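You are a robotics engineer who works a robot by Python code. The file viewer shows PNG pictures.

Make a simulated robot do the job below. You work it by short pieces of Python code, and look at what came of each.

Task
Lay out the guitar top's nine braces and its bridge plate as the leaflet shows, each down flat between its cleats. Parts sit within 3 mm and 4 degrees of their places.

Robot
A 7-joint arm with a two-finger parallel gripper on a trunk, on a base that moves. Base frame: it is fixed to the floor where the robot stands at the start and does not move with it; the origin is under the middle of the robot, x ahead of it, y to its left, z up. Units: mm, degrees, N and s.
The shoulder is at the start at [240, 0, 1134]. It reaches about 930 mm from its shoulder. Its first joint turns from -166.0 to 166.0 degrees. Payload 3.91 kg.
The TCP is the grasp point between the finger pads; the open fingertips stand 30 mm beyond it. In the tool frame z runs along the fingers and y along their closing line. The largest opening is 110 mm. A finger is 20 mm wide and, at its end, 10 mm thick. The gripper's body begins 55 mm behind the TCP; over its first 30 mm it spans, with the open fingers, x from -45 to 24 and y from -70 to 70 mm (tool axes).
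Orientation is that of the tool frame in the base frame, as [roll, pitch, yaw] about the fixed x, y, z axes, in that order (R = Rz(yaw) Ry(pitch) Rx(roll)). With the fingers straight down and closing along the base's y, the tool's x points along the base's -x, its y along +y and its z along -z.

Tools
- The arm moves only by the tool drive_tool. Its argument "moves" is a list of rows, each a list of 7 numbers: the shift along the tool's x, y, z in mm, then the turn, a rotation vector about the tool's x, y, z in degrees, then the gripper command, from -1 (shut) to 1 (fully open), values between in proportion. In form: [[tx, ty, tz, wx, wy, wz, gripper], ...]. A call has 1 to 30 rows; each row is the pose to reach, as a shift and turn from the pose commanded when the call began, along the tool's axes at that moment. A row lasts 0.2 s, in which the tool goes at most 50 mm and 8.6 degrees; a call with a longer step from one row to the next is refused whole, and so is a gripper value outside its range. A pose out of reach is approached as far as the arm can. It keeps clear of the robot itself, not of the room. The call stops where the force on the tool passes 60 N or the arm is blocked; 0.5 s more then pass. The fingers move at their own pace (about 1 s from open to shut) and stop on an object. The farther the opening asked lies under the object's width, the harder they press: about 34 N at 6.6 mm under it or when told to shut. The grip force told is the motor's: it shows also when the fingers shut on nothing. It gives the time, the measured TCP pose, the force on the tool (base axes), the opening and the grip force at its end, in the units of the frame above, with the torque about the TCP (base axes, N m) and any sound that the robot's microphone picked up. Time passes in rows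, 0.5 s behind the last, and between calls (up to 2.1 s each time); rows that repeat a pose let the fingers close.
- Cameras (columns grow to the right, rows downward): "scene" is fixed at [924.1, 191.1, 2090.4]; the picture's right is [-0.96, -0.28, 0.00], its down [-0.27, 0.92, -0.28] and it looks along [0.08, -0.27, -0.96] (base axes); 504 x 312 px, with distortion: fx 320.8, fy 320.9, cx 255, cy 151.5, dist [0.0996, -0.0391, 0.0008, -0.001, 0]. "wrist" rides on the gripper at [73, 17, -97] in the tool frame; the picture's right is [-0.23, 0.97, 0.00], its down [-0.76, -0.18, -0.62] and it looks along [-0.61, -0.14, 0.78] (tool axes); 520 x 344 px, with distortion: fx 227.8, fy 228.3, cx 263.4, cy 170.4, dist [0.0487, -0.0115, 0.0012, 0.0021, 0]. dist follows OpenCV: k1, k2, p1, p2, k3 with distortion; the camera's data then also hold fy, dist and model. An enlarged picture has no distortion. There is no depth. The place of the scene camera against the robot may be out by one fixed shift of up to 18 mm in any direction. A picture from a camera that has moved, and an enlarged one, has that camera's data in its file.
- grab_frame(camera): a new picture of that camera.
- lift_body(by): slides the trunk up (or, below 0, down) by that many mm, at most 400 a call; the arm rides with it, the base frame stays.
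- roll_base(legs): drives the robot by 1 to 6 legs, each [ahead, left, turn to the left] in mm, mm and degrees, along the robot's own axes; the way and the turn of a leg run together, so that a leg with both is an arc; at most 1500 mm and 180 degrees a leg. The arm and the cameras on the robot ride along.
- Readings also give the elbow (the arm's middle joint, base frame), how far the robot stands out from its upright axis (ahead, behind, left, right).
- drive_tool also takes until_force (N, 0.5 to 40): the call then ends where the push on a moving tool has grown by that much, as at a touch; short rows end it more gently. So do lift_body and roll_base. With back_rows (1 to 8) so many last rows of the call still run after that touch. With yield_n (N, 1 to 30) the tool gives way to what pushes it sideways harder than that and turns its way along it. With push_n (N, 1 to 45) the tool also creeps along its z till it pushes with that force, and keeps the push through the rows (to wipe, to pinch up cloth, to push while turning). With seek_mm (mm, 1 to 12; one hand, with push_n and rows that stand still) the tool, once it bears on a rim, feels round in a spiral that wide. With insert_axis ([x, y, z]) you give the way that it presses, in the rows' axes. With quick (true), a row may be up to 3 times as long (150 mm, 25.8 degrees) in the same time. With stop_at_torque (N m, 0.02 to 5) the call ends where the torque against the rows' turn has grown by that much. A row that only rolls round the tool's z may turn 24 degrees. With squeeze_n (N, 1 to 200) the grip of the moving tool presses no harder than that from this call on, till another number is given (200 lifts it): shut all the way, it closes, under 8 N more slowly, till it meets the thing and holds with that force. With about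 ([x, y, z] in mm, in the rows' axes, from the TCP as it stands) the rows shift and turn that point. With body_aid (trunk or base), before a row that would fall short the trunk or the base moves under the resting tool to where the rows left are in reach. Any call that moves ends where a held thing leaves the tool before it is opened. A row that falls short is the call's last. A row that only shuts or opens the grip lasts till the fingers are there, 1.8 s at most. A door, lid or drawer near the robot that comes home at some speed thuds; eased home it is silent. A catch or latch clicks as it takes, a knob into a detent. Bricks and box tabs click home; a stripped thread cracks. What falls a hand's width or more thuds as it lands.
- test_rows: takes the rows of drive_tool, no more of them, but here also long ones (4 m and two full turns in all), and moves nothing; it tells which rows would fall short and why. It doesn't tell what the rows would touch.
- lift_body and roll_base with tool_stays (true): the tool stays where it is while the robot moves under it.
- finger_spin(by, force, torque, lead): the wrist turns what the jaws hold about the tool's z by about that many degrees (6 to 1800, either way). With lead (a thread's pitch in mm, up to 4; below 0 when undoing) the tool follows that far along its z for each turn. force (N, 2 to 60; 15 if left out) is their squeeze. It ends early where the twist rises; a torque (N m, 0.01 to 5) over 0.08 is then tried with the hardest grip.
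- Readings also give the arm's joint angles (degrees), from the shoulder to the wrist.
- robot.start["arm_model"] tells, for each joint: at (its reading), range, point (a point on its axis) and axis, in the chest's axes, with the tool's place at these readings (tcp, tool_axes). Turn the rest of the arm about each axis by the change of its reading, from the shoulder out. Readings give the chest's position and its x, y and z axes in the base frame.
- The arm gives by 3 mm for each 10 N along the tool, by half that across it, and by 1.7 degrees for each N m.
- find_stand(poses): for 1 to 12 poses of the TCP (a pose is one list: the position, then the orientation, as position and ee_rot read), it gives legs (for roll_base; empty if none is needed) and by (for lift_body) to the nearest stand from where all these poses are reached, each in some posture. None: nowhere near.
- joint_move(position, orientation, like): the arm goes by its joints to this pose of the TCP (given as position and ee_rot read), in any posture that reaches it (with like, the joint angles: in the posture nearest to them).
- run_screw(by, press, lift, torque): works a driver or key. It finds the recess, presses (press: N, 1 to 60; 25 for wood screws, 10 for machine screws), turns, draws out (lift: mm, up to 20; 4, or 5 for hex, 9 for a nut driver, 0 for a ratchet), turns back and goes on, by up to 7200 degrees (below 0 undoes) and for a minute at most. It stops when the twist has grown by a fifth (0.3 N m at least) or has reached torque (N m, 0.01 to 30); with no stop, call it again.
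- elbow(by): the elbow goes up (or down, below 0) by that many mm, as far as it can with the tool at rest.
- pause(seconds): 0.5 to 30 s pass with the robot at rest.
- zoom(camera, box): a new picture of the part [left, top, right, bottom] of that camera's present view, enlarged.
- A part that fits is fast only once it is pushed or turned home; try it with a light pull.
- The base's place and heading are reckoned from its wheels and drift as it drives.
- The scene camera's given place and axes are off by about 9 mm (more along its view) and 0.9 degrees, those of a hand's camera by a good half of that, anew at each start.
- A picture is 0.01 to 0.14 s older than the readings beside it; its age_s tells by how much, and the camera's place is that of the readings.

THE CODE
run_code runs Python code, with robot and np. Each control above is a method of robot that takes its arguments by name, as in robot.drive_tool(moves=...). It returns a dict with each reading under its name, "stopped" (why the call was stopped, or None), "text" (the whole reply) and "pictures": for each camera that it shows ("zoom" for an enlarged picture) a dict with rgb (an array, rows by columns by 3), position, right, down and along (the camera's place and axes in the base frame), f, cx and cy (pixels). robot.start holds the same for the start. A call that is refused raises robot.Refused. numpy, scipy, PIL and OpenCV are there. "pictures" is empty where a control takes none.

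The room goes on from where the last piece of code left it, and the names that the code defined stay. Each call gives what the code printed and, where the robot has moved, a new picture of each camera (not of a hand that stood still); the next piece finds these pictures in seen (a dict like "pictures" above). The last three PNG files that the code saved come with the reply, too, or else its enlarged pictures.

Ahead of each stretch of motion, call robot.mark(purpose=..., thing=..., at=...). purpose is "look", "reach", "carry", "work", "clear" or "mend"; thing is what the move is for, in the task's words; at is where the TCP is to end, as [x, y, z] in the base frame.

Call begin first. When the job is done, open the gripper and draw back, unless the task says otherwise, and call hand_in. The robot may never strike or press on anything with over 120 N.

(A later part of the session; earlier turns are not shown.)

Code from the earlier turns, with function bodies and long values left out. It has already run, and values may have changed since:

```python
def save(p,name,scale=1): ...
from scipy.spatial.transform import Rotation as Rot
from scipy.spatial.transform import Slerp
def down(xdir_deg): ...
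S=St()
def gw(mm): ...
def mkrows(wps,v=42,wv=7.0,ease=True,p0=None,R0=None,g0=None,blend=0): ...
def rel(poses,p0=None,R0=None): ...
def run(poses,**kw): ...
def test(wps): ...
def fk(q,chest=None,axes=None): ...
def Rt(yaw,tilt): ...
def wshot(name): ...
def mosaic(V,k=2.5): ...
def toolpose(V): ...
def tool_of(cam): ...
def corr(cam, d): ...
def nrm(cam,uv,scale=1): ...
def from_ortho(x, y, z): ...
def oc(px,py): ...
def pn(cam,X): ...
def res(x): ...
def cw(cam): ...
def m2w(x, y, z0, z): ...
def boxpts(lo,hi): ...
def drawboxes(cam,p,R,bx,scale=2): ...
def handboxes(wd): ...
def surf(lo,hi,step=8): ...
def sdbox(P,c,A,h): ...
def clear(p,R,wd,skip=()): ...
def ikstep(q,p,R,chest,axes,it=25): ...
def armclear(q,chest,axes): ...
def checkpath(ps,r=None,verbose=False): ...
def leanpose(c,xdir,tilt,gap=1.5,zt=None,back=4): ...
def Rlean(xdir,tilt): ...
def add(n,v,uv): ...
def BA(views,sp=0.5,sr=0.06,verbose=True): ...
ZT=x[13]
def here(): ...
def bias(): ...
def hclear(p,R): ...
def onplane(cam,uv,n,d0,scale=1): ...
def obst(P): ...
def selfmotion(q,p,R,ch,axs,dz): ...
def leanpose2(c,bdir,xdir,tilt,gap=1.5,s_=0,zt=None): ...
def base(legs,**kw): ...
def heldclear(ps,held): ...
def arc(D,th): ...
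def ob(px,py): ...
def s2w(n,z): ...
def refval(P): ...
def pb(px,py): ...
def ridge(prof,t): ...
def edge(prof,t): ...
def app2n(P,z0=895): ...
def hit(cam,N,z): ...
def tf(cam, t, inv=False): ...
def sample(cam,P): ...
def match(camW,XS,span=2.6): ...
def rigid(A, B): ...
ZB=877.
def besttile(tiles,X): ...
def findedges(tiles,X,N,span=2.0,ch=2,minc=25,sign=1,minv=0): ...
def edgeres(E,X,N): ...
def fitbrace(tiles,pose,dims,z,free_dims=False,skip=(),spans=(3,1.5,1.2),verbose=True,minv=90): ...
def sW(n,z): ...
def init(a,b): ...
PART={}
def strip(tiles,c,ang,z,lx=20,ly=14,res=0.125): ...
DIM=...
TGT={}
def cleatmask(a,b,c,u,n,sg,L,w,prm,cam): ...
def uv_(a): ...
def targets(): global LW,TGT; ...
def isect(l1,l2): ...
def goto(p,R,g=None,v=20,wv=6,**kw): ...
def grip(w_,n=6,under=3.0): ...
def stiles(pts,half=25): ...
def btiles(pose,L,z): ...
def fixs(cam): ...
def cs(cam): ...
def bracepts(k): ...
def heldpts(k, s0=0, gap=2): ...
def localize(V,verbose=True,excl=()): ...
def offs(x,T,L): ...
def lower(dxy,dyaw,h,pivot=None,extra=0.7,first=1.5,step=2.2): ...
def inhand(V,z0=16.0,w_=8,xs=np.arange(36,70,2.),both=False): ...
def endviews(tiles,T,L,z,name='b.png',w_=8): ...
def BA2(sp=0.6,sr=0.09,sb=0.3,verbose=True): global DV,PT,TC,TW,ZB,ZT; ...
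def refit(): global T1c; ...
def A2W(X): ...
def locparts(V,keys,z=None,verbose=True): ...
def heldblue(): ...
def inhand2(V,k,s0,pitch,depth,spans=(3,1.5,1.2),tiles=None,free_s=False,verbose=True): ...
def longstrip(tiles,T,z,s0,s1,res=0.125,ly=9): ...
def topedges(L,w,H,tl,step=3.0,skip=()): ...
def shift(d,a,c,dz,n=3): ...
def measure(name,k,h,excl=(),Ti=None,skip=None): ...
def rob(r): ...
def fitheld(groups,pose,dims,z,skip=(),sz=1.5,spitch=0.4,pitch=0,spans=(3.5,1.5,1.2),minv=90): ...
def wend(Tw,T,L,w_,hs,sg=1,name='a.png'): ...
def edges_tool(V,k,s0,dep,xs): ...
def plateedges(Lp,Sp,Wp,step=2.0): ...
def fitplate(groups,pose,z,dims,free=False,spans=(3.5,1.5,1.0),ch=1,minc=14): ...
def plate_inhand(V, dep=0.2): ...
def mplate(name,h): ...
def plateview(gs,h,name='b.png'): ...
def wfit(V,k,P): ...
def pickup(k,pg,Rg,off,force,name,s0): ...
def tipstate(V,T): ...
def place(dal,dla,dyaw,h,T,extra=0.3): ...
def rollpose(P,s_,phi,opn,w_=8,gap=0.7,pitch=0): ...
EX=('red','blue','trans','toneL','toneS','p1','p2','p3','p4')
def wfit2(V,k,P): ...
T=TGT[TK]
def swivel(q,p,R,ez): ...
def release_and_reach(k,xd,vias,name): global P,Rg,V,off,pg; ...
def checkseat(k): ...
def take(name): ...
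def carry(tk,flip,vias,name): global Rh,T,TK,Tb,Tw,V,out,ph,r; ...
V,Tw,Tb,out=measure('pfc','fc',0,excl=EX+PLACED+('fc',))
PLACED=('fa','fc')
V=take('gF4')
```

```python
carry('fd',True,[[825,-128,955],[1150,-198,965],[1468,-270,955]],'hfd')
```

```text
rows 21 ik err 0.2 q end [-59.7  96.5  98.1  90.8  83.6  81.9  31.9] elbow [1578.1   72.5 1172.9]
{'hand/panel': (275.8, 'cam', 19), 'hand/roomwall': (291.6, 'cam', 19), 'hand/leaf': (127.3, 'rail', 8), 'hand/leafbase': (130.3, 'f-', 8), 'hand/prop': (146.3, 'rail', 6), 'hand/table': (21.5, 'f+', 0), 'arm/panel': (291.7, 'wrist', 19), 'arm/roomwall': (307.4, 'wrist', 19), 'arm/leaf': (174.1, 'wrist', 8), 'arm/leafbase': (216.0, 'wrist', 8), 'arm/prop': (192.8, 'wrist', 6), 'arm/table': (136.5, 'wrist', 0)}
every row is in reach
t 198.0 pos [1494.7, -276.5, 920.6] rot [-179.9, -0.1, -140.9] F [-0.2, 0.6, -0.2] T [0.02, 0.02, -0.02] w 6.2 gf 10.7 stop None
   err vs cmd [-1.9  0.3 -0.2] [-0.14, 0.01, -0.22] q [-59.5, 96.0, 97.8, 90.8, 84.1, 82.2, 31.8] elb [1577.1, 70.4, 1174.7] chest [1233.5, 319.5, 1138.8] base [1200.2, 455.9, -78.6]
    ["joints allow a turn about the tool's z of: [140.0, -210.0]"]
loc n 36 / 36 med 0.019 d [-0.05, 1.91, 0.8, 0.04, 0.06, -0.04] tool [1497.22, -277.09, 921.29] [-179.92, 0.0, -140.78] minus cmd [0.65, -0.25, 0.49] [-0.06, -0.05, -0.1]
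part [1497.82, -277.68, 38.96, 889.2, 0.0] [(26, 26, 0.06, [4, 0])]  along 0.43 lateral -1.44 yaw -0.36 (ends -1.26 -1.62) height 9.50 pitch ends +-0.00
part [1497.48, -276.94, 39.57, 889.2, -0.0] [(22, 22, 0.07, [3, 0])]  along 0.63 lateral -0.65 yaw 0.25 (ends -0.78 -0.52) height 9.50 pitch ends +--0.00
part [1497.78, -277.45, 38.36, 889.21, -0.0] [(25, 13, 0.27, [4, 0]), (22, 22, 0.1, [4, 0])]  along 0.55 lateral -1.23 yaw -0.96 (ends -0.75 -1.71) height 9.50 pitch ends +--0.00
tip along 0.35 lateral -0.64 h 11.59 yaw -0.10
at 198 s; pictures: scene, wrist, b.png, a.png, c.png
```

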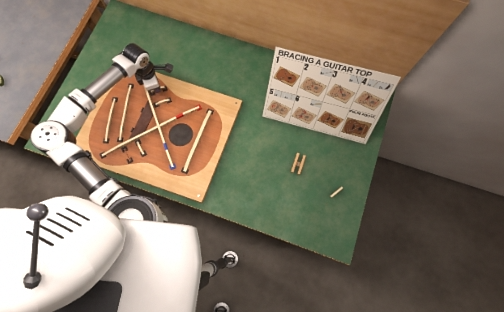

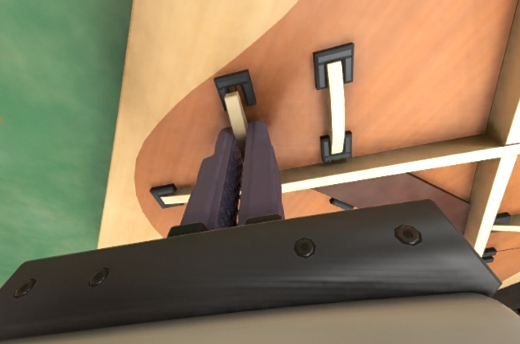

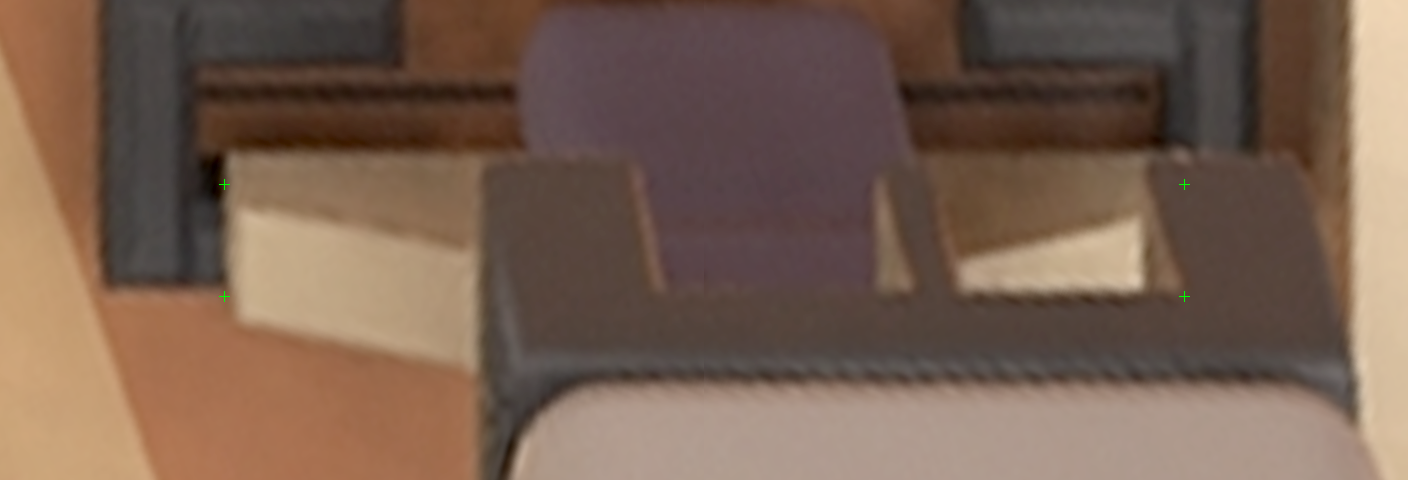

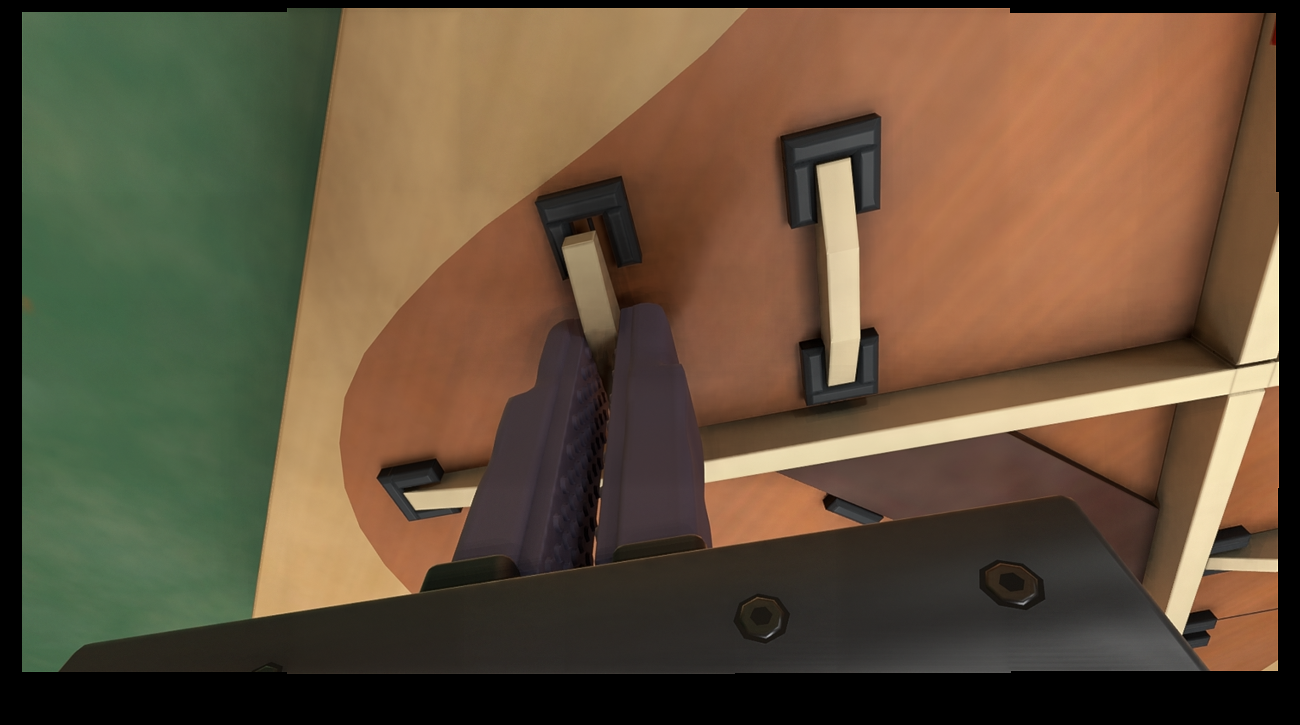

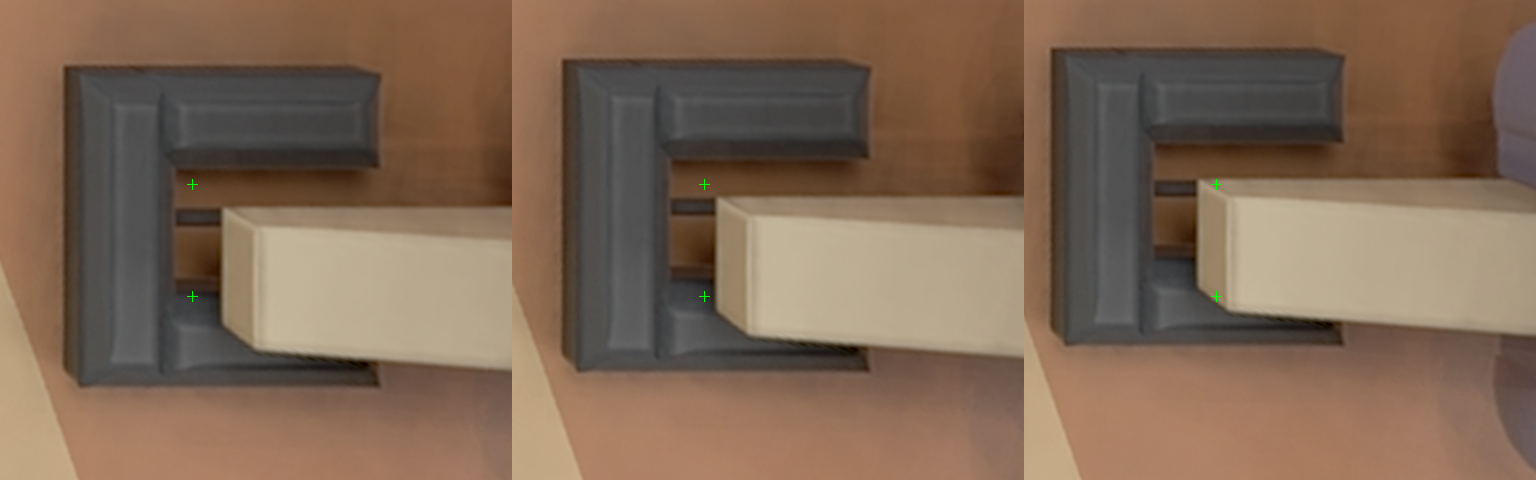

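```python
r=place(-0.3,1.0,0,10.2,T)
V,Tw,Tb,out=measure('pfd','fd',0,excl=EX+PLACED+('fd',));tipstate(V,T);wend(Tw,T,58,7,(0,6),sg=-1,name='c.png')
```

```text
t 199.8 pos [1493.8, -277.1, 913.0] rot [-179.9, 0.0, -140.9] F [-1.8, -0.9, 2.9] T [0.02, -0.04, 0.04] w 6.7 gf 11.5 stop None
   err vs cmd [-1.9 -0.8  2.7] [-0.08, -0.06, -0.22] q [-59.4, 95.4, 98.5, 90.9, 84.8, 81.5, 31.6] elb [1578.1, 72.0, 1169.6] chest [1233.4, 319.6, 1138.8] base [1200.1, 455.9, -78.6]
    ["joints allow a turn about the tool's z of: [140.0, -210.0]"]
loc n 35 / 35 med 0.019 d [-1.21, 1.25, 0.17, 0.0, 0.08, -0.15] tool [1496.1, -276.75, 912.96] [-179.82, 0.04, -140.82] minus cmd [0.39, -0.49, 2.65] [-0.11, -0.14, -0.13]
part [1497.68, -277.99, 36.5, 879.7, 0.0] [(25, 25, 0.05, [4, 0])]  along 0.12 lateral -1.59 yaw -2.81 (ends -0.16 -3.01) height 0.00 pitch ends +-0.00
part [1496.55, -276.97, 38.43, 879.7, -0.0] [(20, 20, 0.09, [4, 0])]  along -0.10 lateral -0.08 yaw -0.89 (ends 0.37 -0.53) height 0.00 pitch ends +--0.00
part [1497.57, -278.04, 36.38, 879.7, -0.0] [(26, 26, 0.06, [4, 0]), (16, 4, 0.58, [4, 0])]  along 0.01 lateral -1.56 yaw -2.93 (ends -0.07 -3.04) height 0.00 pitch ends +--0.00
tip along -0.29 lateral 0.28 h 3.25 yaw -0.13
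at 200 s; pictures: scene, wrist, b.png, c.png
```

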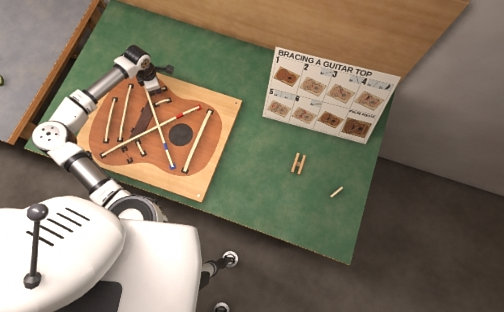

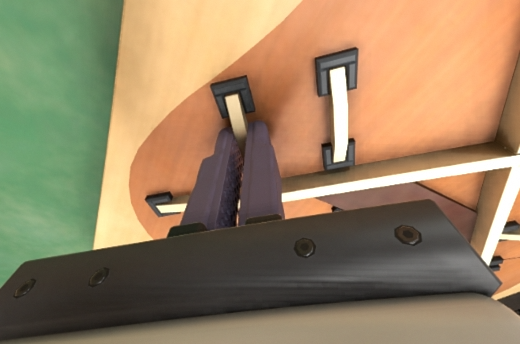

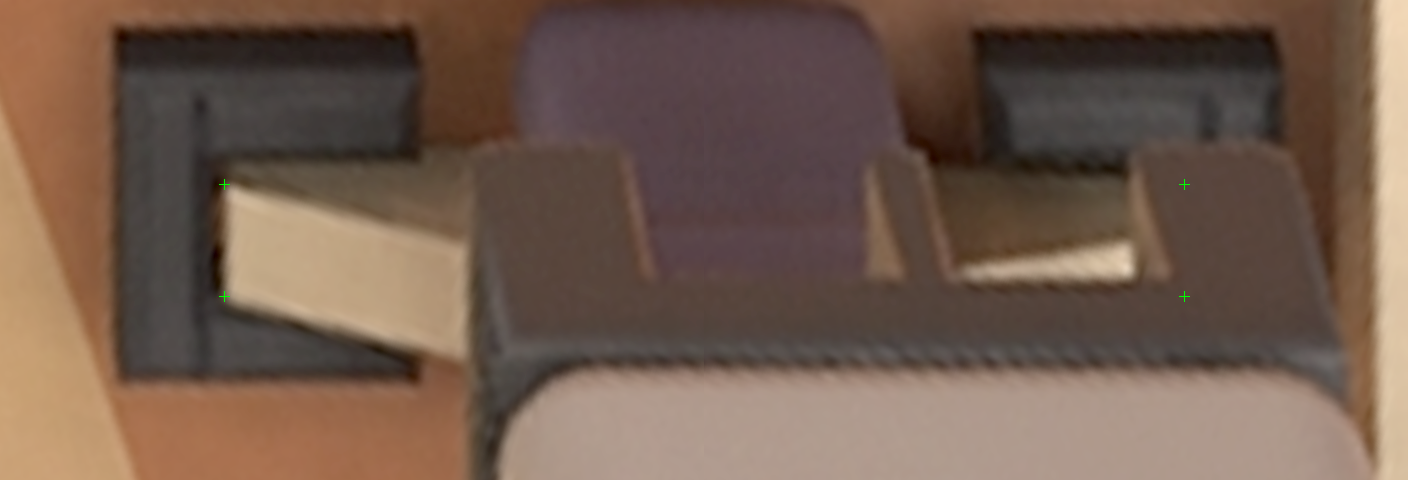

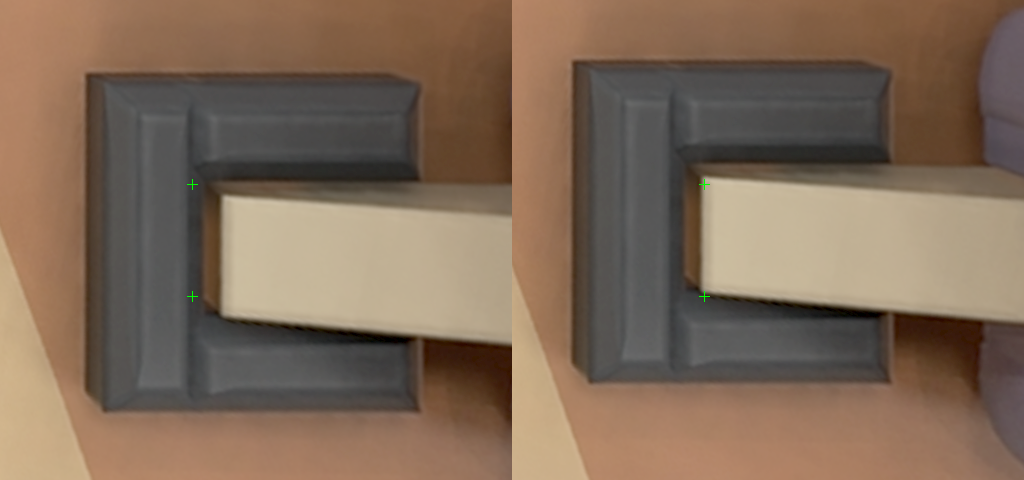

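```python
robot.mark(purpose='mend',thing='finger brace',at=(S.p-0.6*uv_(T[2])).tolist())
p1=S.p-0.65*uv_(T[2])
r=run([(p1+[0,0,0.8],S.R,S.g),(p1+[0,0,0.8],S.R,S.g),(p1+[0,0,0.4],S.R,S.g),(p1,S.R,S.g),(p1,S.R,S.g)])
V,Tw,Tb,out=measure('pfd','fd',0,excl=EX+PLACED+('fd',));tipstate(V,T);wend(Tw,T,58,7,(0,6),sg=-1,name='c.png')
```

```text
t 200.8 pos [1493.8, -277.0, 912.8] rot [-179.9, -0.2, -140.9] F [0.7, -0.2, 1.5] T [-0.04, 0.05, -0.01] w 6.3 gf 11.6 stop None
   err vs cmd [-1.4 -0.3  2.5] [-0.2, 0.09, -0.22] q [-59.5, 95.3, 98.4, 90.9, 84.8, 81.4, 31.6] elb [1579.2, 72.6, 1165.3] chest [1233.4, 319.6, 1138.8] base [1200.2, 455.9, -78.6]
    ["joints allow a turn about the tool's z of: [140.0, -200.0]"]
loc n 35 / 35 med 0.019 d [-0.35, 0.96, 2.31, 0.01, 0.02, -0.07] tool [1496.52, -276.9, 912.16] [-179.85, -0.06, -140.76] minus cmd [1.31, -0.23, 1.86] [-0.16, -0.05, -0.07]
part [1497.4, -277.91, 36.42, 879.7, 0.0] [(28, 27, 0.05, [4, 0])]  along -0.04 lateral -1.35 yaw -2.89 (ends 0.12 -2.81) height 0.00 pitch ends +-0.00
part [1496.67, -277.18, 38.23, 879.7, -0.0] [(24, 24, 0.07, [4, 0])]  along -0.14 lateral -0.32 yaw -1.09 (ends 0.23 -0.87) height 0.00 pitch ends +--0.00
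part [1497.3, -277.89, 36.21, 879.71, -0.0] [(27, 26, 0.09, [4, 0]), (24, 17, 0.18, [4, 0])]  along -0.10 lateral -1.27 yaw -3.10 (ends 0.30 -2.84) height 0.00 pitch ends +--0.00
tip along -0.12 lateral -0.09 h 2.46 yaw -0.07
at 201 s; pictures: scene, wrist, b.png, c.png
```

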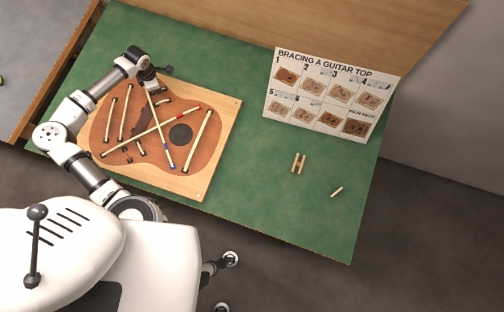

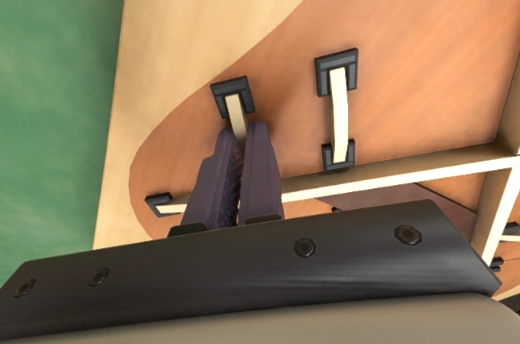

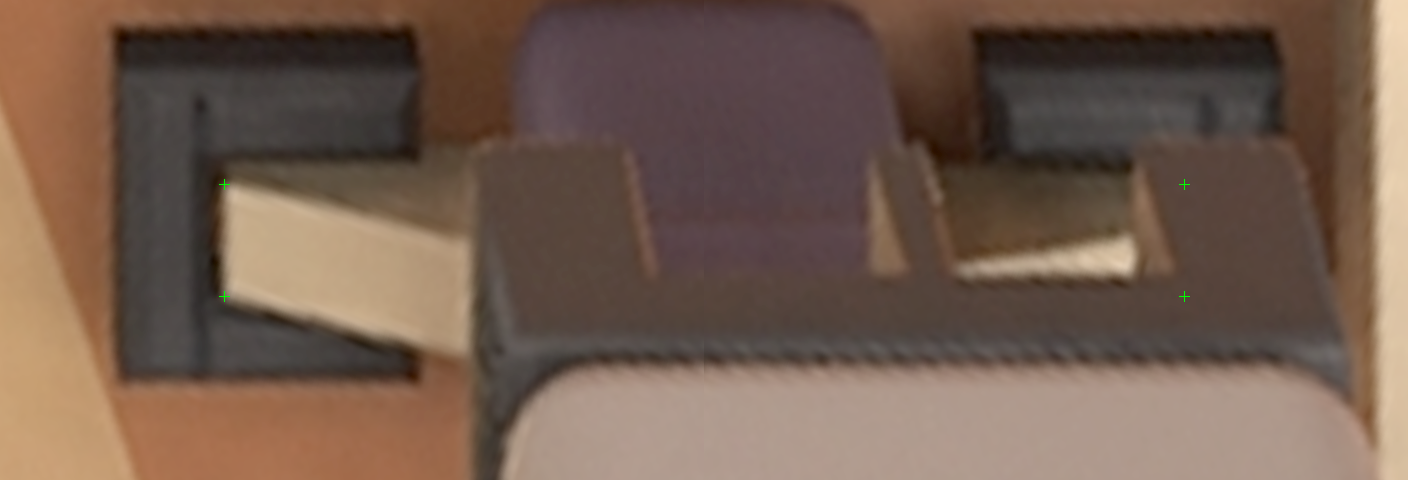

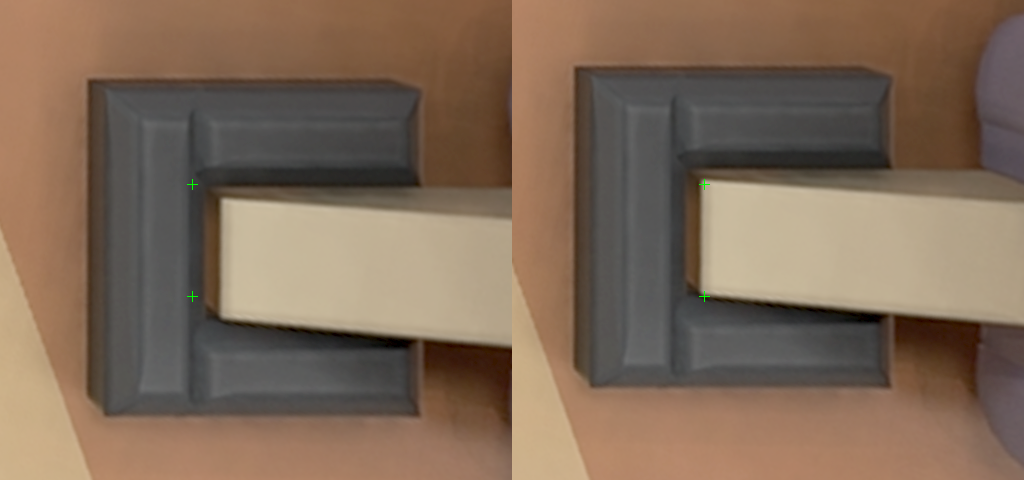

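```python
p1=S.p-0.5*uv_(T[2])
r=run([(p1,S.R,S.g),(p1-[0,0,0.5],S.R,S.g),(p1-[0,0,1.0],S.R,S.g),(p1-[0,0,1.5],S.R,S.g),(p1-[0,0,1.5],S.R,S.g),(p1-[0,0,1.5],S.R,S.g),(p1-[0,0,1.5],S.R,S.g)])
V,Tw,Tb,out=measure('pfd','fd',0,excl=EX+PLACED+('fd',));tipstate(V,T);wend(Tw,T,58,7,(0,6),sg=-1,name='c.png')
```

```text
t 202.3 pos [1492.8, -277.6, 910.3] rot [-179.9, -0.1, -140.8] F [0.7, 0.1, 2.8] T [-0.04, 0.05, 0.03] w 6.2 gf 11.1 stop None
   err vs cmd [-2.  -0.6  1.5] [-0.14, 0.01, -0.12] q [-59.4, 95.2, 98.6, 90.9, 84.9, 81.3, 31.5] elb [1580.2, 68.0, 1166.7] chest [1233.4, 319.7, 1138.9] base [1200.2, 455.9, -78.6]
    ['mean force: [0.25, -0.09, 2.57]', "joints allow a turn about the tool's z of: [140.0, -200.0]"]
loc n 35 / 35 med 0.017 d [-0.17, 0.62, 1.05, 0.01, 0.05, -0.04] tool [1495.94, -277.16, 910.37] [-179.82, -0.04, -140.72] minus cmd [1.12, -0.18, 1.57] [-0.16, -0.09, -0.04]
part [1496.44, -277.35, 38.15, 879.7, 0.0] [(26, 26, 0.07, [4, 0])]  along -0.43 lateral -0.30 yaw -1.17 (ends 0.29 -0.90) height 0.00 pitch ends +-0.00
part [1495.95, -277.04, 38.97, 879.7, -0.0] [(21, 21, 0.06, [4, 0])]  along -0.61 lateral 0.24 yaw -0.35 (ends 0.41 0.06) height 0.00 pitch ends +--0.00
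part [1496.31, -277.37, 37.97, 879.71, -0.0] [(29, 29, 0.09, [4, 0]), (20, 20, 0.07, [4, 0])]  along -0.54 lateral -0.24 yaw -1.34 (ends 0.44 -0.92) height 0.00 pitch ends +--0.00
tip along -0.71 lateral 0.06 h 0.67 yaw -0.04
at 202 s; pictures: scene, wrist, b.png, c.png
```

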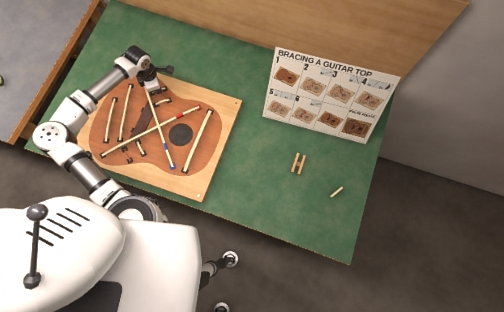

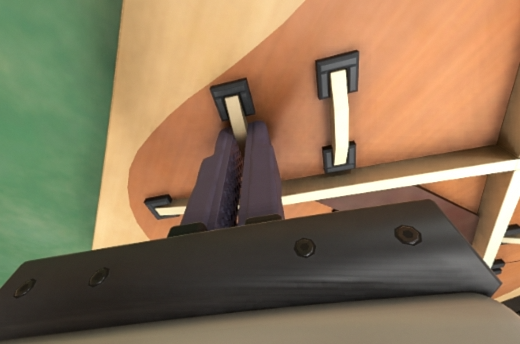

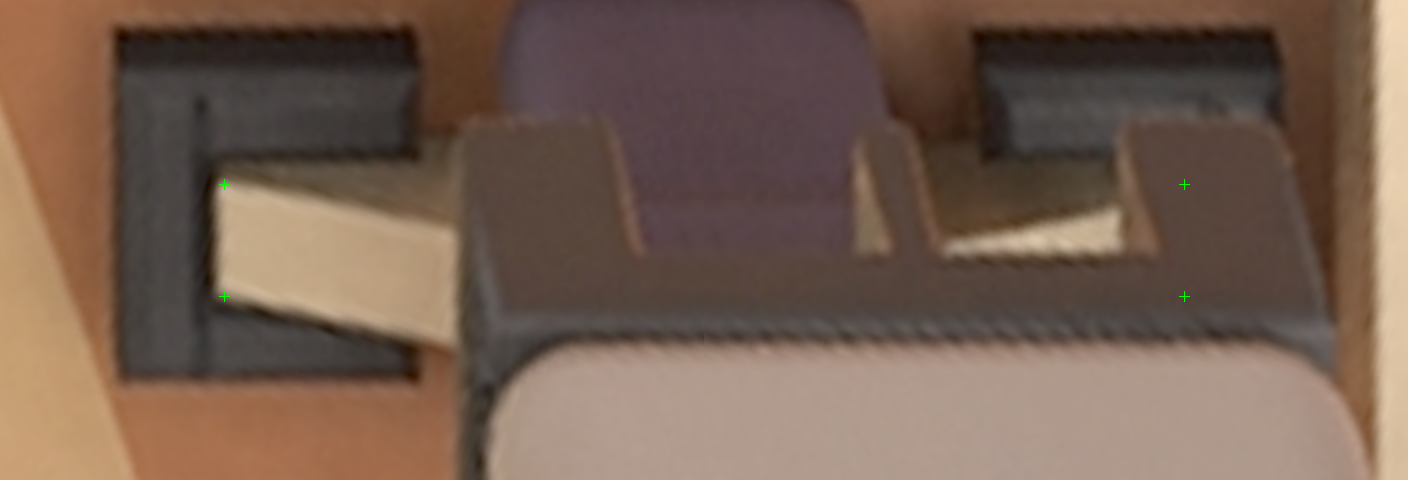

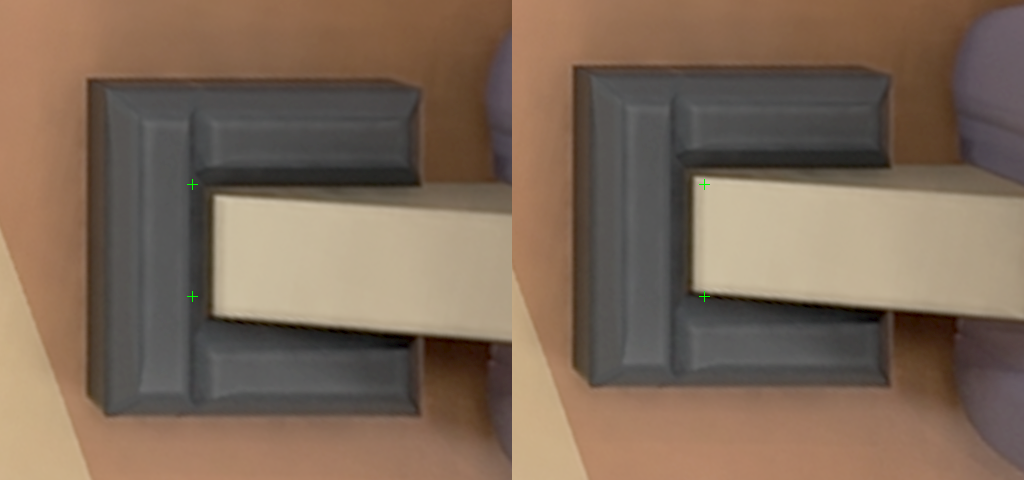

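```python
p_=S.p+[0,0,1.5]
robot.mark(purpose='clear',thing='finger brace',at=(p_+[0,0,30]).tolist())
r=run([(S.p,S.R,gw(16))]*2+[(p_,S.R,gw(16))])
V,Tw,Tb,out=measure('pfd','fd',0,excl=EX+PLACED+('fd',));tipstate(V,T);save(V['cam'],'a.png')
```

```text
t 203.6 pos [1492.7, -277.6, 910.6] rot [-179.9, 0.1, -140.9] F [1.1, -0.6, -0.3] T [-0.02, 0.0, 0.02] w 16.4 gf 0.1 stop None
   err vs cmd [-2.1 -0.6  0.3] [-0.01, -0.14, -0.22] q [-59.4, 95.3, 98.6, 90.9, 84.9, 81.3, 31.5] elb [1578.3, 73.0, 1165.0] chest [1233.5, 319.5, 1138.8] base [1200.2, 455.9, -78.6]
    ["joints allow a turn about the tool's z of: [140.0, -200.0]"]
loc n 35 / 35 med 0.017 d [-0.16, 0.62, 1.05, 0.01, 0.05, -0.03] tool [1495.85, -277.12, 910.59] [-179.85, -0.01, -140.74] minus cmd [1.03, -0.13, 0.29] [-0.13, -0.09, -0.06]
part [1496.31, -277.1, 38.89, 879.7, 0.0] [(26, 26, 0.02, [4, 0])]  along -0.37 lateral -0.03 yaw -0.43 (ends 0.19 -0.25) height 0.00 pitch ends +-0.00
part [1496.02, -277.08, 38.77, 879.7, -0.0] [(38, 37, 0.04, [4, 0])]  along -0.58 lateral 0.17 yaw -0.54 (ends 0.45 -0.10) height 0.00 pitch ends +--0.00
part [1496.13, -277.06, 38.85, 879.71, -0.0] [(28, 28, 0.13, [4, 0]), (38, 37, 0.06, [4, 0])]  along -0.49 lateral 0.11 yaw -0.46 (ends 0.35 -0.12) height 0.00 pitch ends +--0.00
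tip along -0.75 lateral 0.17 h 0.89 yaw -0.06
at 204 s; pictures: scene, wrist, b.png, a.png
```

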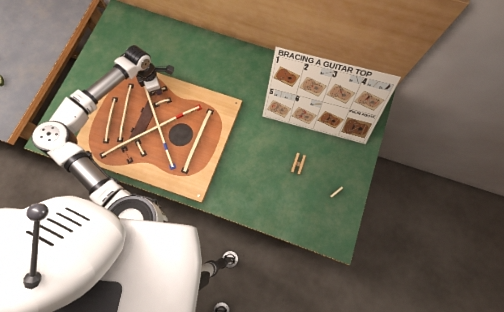

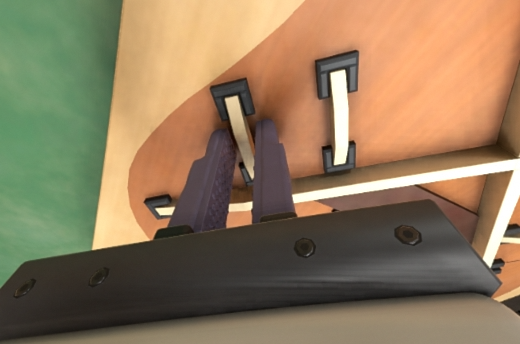

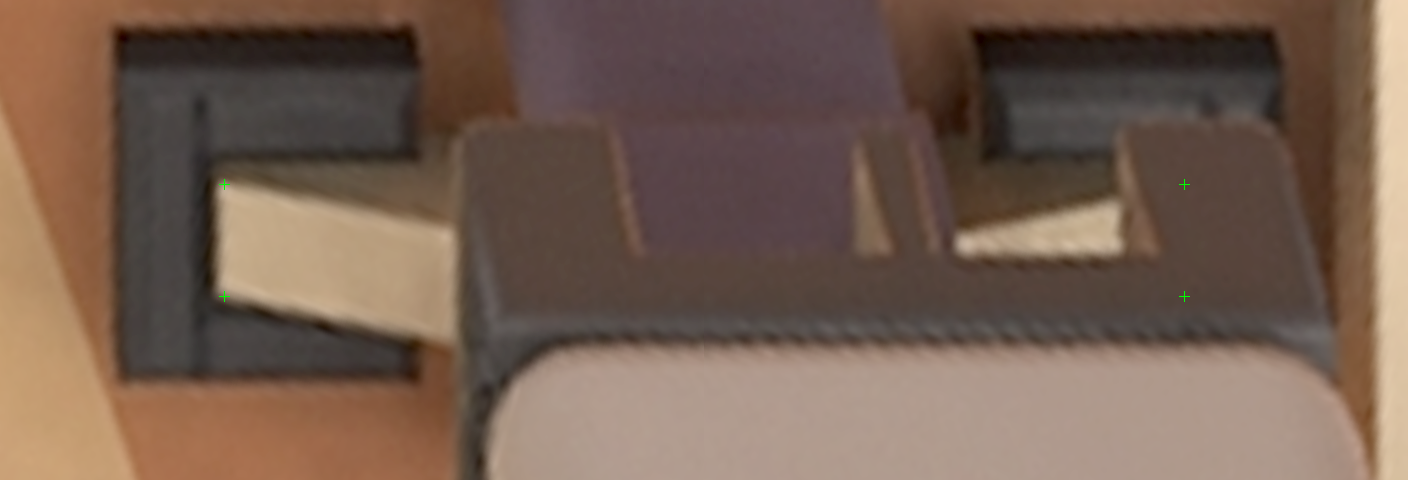

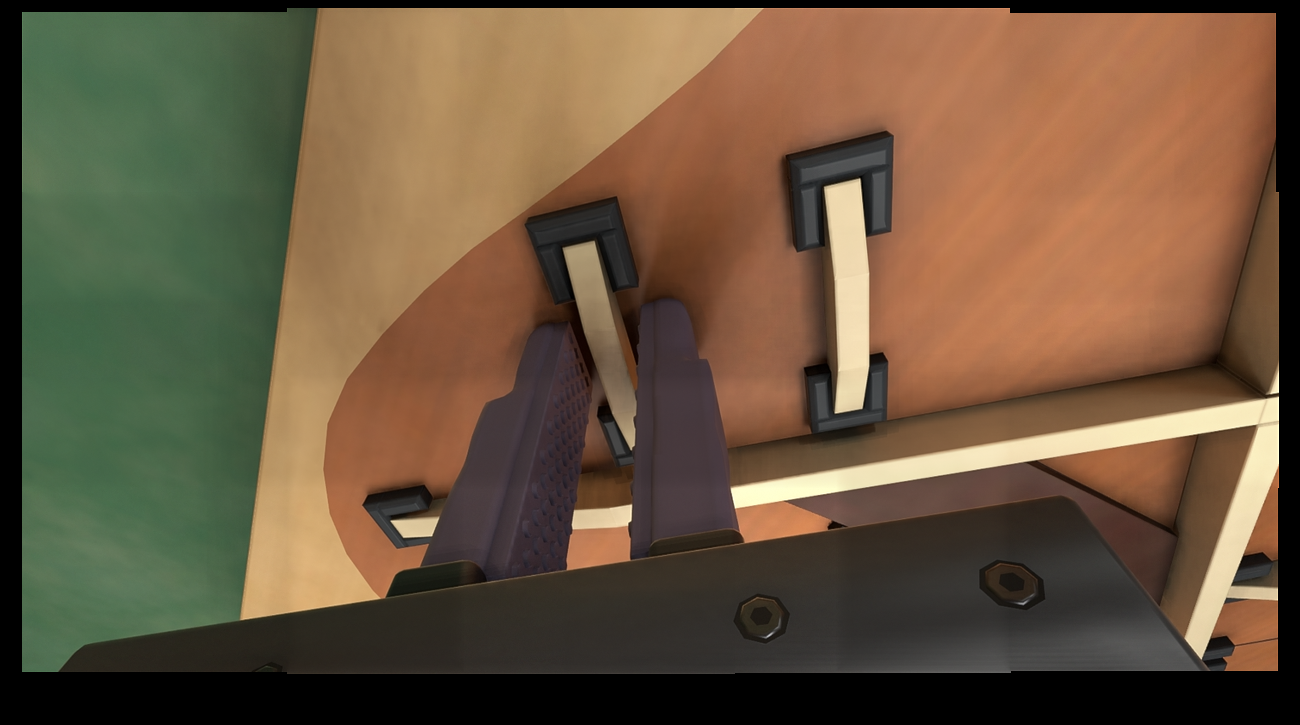

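```python
PLACED=('fa','fc','fd')
k='F1';P=PART[k];P=fitbrace(stiles([np.r_[P[:2],ZT+10]]),P[:3],DIM[k],ZT,minv=70);PART[k]=P
Rg=down(P[2]-180);pg=np.r_[P[:2],ZT+30+2.0];p_=S.p.copy()
ps=mkrows([(p_+[0,0,30],S.R,gw(16)),([1450,-262,962],S.R,gw(20)),([1120,-170,968],Rg,gw(20)),([750,-102,955],Rg,gw(20)),(pg+[0,0,26],Rg,gw(20))])
checkpath(ps);tt=robot.test_rows(moves=rel(ps))['text'];print(tt)
if 'every row' in tt:
    robot.mark(purpose='reach',thing='finger brace',at=pg.tolist())
    r=run(ps);V=wshot('preF1');mosaic(V);save(V['cam'],'a.png');off=wfit2(V,k,P);checkseat('fd')
```

```text
[701.8, -96.57, 55.8, 58.11, 7.08, 12.0] n 82 / 82 med 0.014 ends [4, 4]
rows 23 ik err 0.3 q end [ 38.3  96.1 101.6  67.9  80.   81.7 -59.2] elbow [1060.5  -83.  1169.8]
{'hand/panel': (275.6, 'cam', 0), 'hand/roomwall': (291.4, 'cam', 0), 'hand/leaf': (133.4, 'cam', 9), 'hand/leafbase': (148.1, 'f-', 11), 'hand/prop': (150.1, 'cam', 12), 'hand/table': (28.0, 'f-', 22), 'arm/panel': (291.2, 'wrist', 0), 'arm/roomwall': (306.9, 'wrist', 0), 'arm/leaf': (193.8, 'wrist', 11), 'arm/leafbase': (229.2, 'wrist', 11), 'arm/prop': (210.1, 'wrist', 13), 'arm/table': (142.9, 'wrist', 22)}
every row is in reach
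t 208.6 pos [700.2, -96.2, 918.5] rot [-179.8, 0.1, -124.5] F [0.3, 0.7, -0.4] T [0.06, -0.03, -0.01] w 20.5 gf 0.0 stop None
   err vs cmd [-1.6  0.4 -0.1] [-0.03, -0.22, -0.3] q [38.4, 95.9, 101.4, 67.6, 80.1, 82.0, -58.8] elb [1059.5, -81.4, 1170.1] chest [1233.4, 319.6, 1138.7] base [1200.2, 455.9, -78.6]
    ["joints allow a turn about the tool's z of: [230.0, -110.0]"]
[701.32, -96.0, 55.44] 41 45 0.03 [[-0.05, 0.01, 0.01, 0.03], []]
hand off by [-0.3, -0.27, 0.14] yaw 0.19
part [1496.39, -277.01, 38.91, 879.7, 0.0] [(82, 82, 0.06, [4, 4])]  along -0.25 lateral -0.01 yaw -0.40 (ends 0.19 -0.21) height 0.00 pitch ends +-0.00
at 209 s; pictures: scene, wrist, a.png, b.png
```

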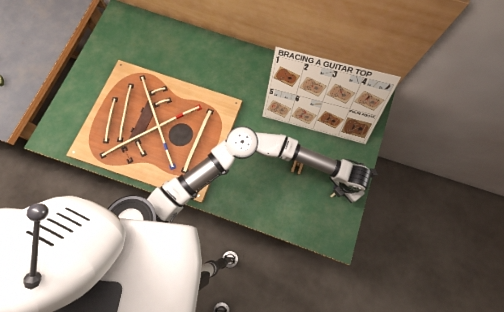

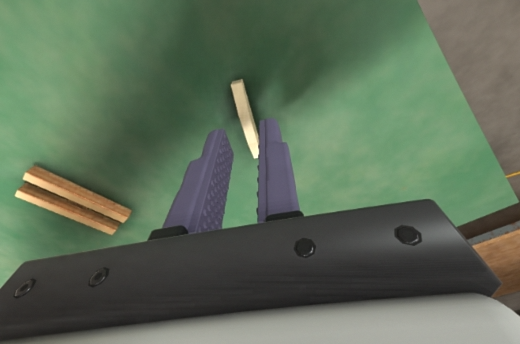

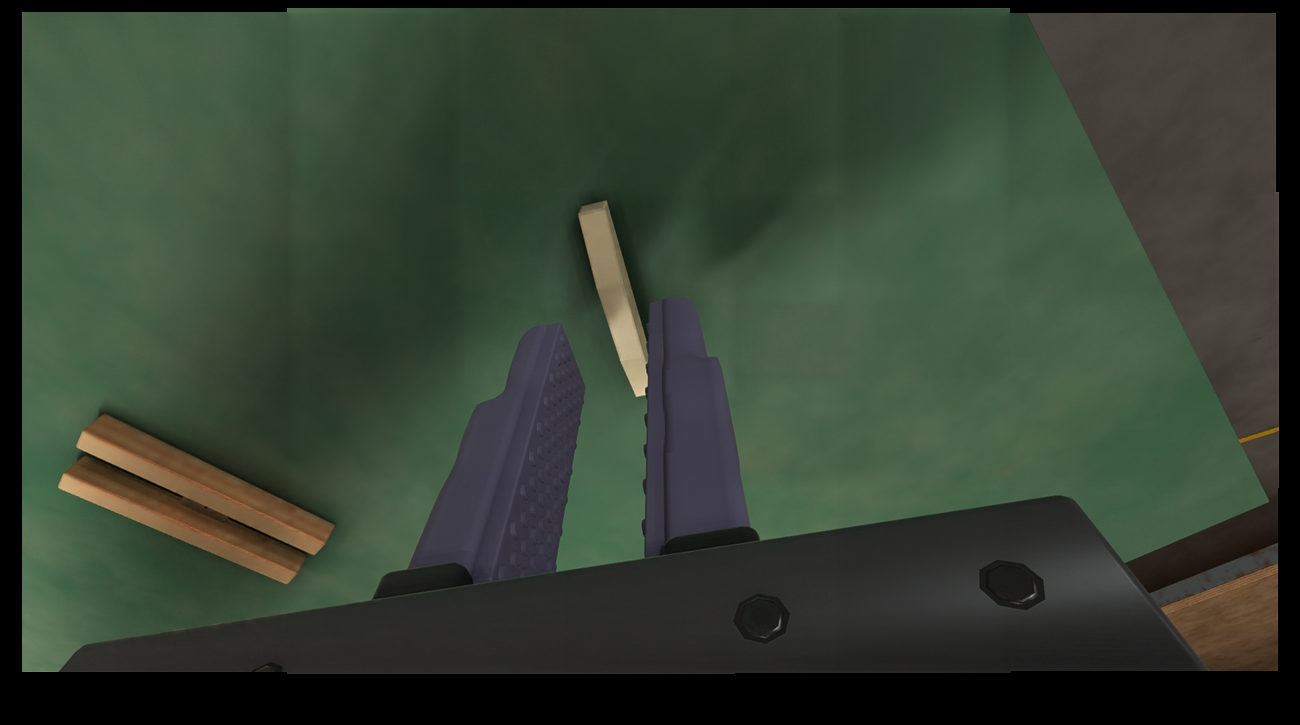

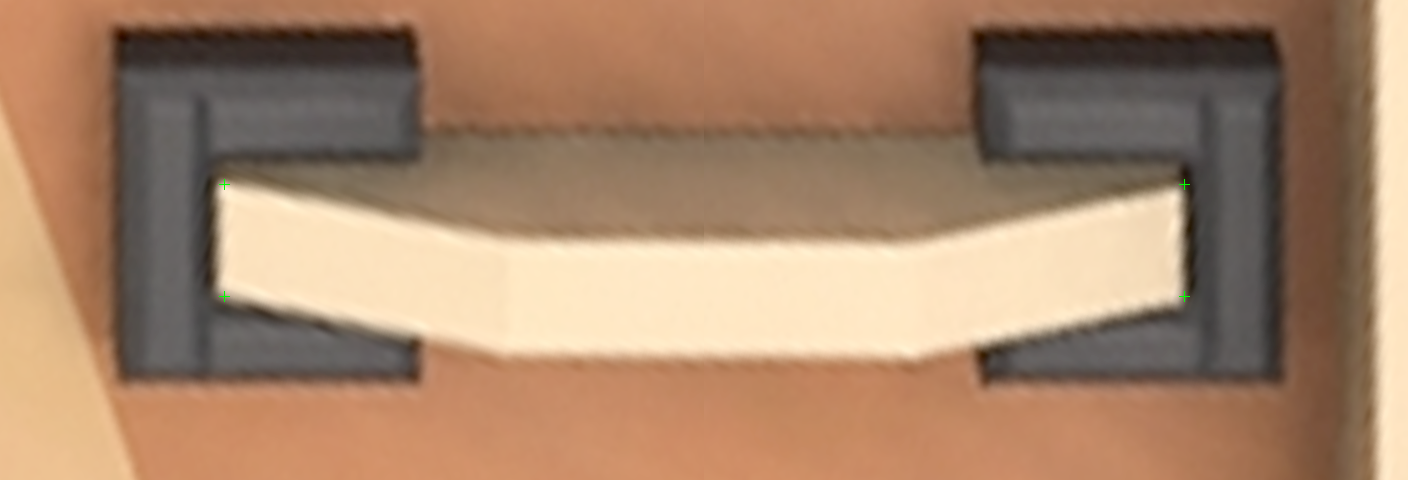

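```python
V=take('gF1')
```

```text
t 210.6 pos [699.8, -97.5, 891.2] rot [-179.8, 0.2, -124.5] F [0.4, 0.0, -0.2] T [-0.02, 0.01, 0.03] w 16.1 gf 0.1 stop None
   err vs cmd [-2.3 -1.2 -1.3] [0.05, -0.28, -0.3] q [38.5, 93.9, 102.8, 67.4, 81.4, 80.1, -58.9] elb [1057.6, -79.1, 1155.0] chest [1233.5, 319.5, 1138.7] base [1200.2, 455.9, -78.6]
    ["joints allow a turn about the tool's z of: [230.0, -110.0]"]
t 212.0 pos [699.8, -97.5, 891.1] rot [-179.8, 0.1, -124.5] F [0.3, -0.1, 0.2] T [-0.01, -0.04, -0.01] w 6.2 gf 19.2 stop None
   err vs cmd [-2.3 -1.2 -1.4] [-0.03, -0.22, -0.3] q [38.5, 93.9, 102.8, 67.4, 81.4, 80.1, -58.9] elb [1057.6, -79.1, 1155.0] chest [1233.5, 319.5, 1138.7] base [1200.2, 455.9, -78.6]
    ['mean force: [-0.02, -0.06, 0.16]', "joints allow a turn about the tool's z of: [230.0, -110.0]"]
at 212 s; pictures: scene, wrist, a.png
```

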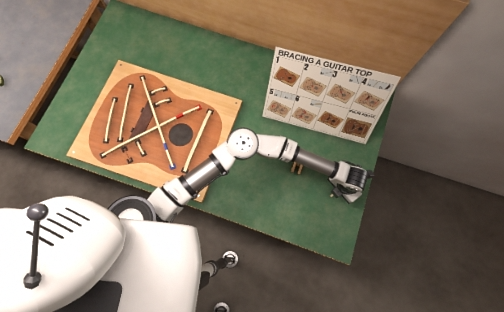

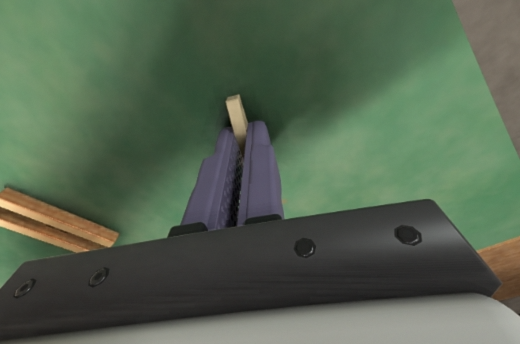

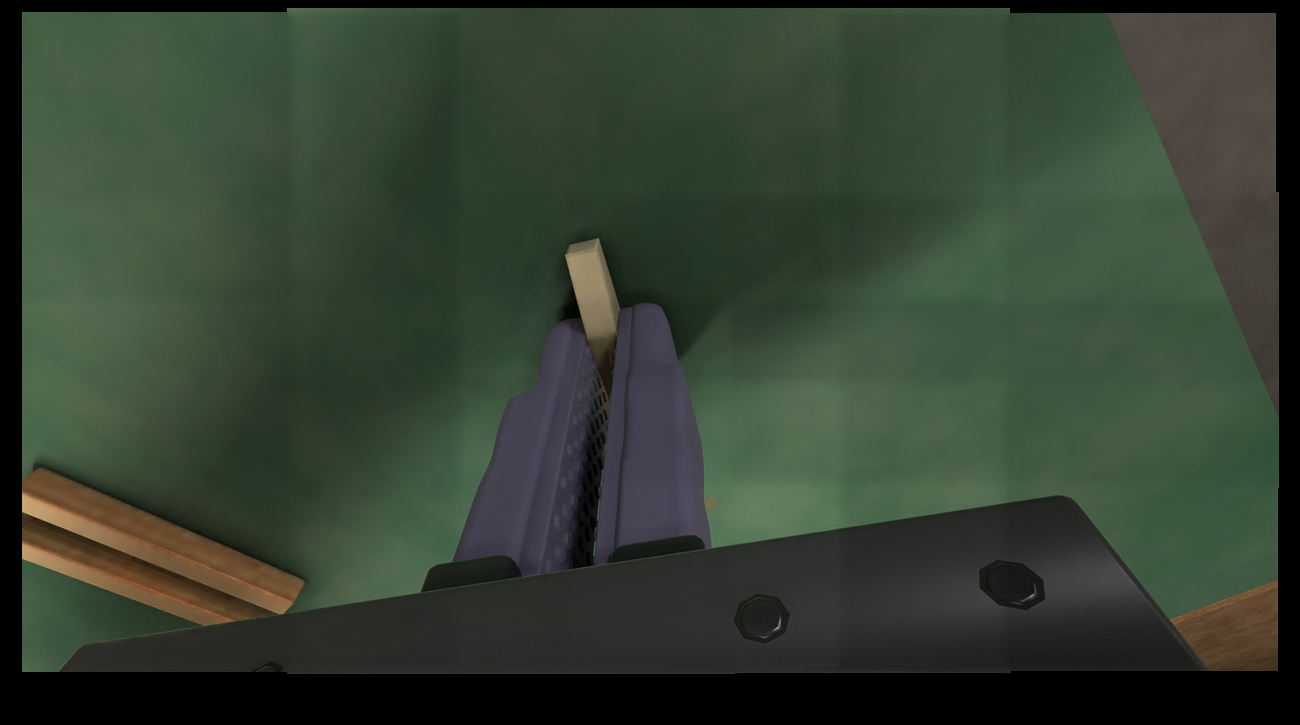

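```python
TK='fb';T=TGT[TK];Rh=down(T[2]);ph=np.r_[T[:2],ZB+9.5+31.2]+1.7*uv_(T[2])
sl=Slerp([0,1],Rot.from_matrix([S.R,Rh]));Rm_=lambda f:sl([f]).as_matrix()[0]
ps=mkrows([(S.p+[0,0,30],S.R,S.g),([735,-98,955],S.R,S.g),([1270,-118,968],Rm_(.8),S.g),([1400,-68,962],Rh,S.g),([1487,-4,955],Rh,S.g),(ph+[0,0,20],Rh,S.g),(ph,Rh,S.g)])
checkpath(ps);tt=robot.test_rows(moves=rel(ps))['text'];print(tt)
if 'every row' in tt:
    robot.mark(purpose='carry',thing='finger brace',at=(ph-[0,0,9.5]).tolist())
    r=run(ps)
    V,Tw,Tb,out=measure('hfb','fb',9.5,excl=EX+PLACED+('fb',));tipstate(V,T);save(V['cam'],'a.png')
    wend(Tw,T,58,7,(6,9.5,15.5),name='c.png')
```

```text
rows 24 ik err 0.3 q end [-105.5  105.9   99.   136.9   85.4   72.4  -65.2] elbow [1579.1  348.2 1231.9]
{'hand/panel': (392.0, 'cam', 13), 'hand/roomwall': (407.8, 'cam', 13), 'hand/leaf': (168.1, 'cam', 10), 'hand/leafbase': (185.0, 'cam', 0), 'hand/prop': (177.4, 'cam', 9), 'hand/table': (22.0, 'f+', 0), 'arm/panel': (423.7, 'upper', 5), 'arm/roomwall': (439.4, 'upper', 5), 'arm/leaf': (230.6, 'wrist', 0), 'arm/leafbase': (236.6, 'wrist', 0), 'arm/prop': (233.9, 'wrist', 0), 'arm/table': (137.0, 'wrist', 0)}
every row is in reach
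t 217.2 pos [1505.2, 9.9, 920.4] rot [179.8, -0.1, -42.8] F [0.3, 0.1, -0.2] T [0.0, 0.02, -0.01] w 6.2 gf 19.1 stop None
   err vs cmd [-1.3 -0.2 -0. ] [-0.21, 0.06, -0.07] q [-106.3, 101.5, 96.6, 136.7, 86.8, 76.9, -65.1] elb [1579.3, 353.9, 1204.3] chest [1230.8, 318.4, 1135.6] base [1200.2, 455.9, -78.6]
    ["joints allow a turn about the tool's z of: [230.0, -100.0]"]
loc n 39 / 39 med 0.025 d [-0.24, -0.2, -0.63, -0.07, 0.2, -0.05] tool [1506.6, 10.55, 920.74] [179.85, -0.07, -42.74] minus cmd [0.13, 0.44, 0.33] [-0.16, 0.05, -0.01]
part [1504.81, 11.79, -42.92, 889.2, -0.0] [(23, 23, 0.03, [4, 0])]  along -0.66 lateral 0.11 yaw -0.19 (ends 0.20 0.01) height 9.50 pitch ends +--0.00
part [1505.06, 11.72, -42.62, 889.2, 0.0] [(25, 25, 0.02, [0, 4])]  along -0.42 lateral 0.22 yaw 0.10 (ends 0.17 0.27) height 9.50 pitch ends +-0.00
part [1504.97, 11.81, -42.61, 889.2, 0.0] [(23, 23, 0.05, [4, 0]), (24, 24, 0.02, [0, 4])]  along -0.55 lateral 0.23 yaw 0.12 (ends 0.17 0.28) height 9.50 pitch ends +-0.00
tip along 1.53 lateral 0.33 h 11.03 yaw -0.01
at 217 s; pictures: scene, wrist, b.png, a.png, c.png
```

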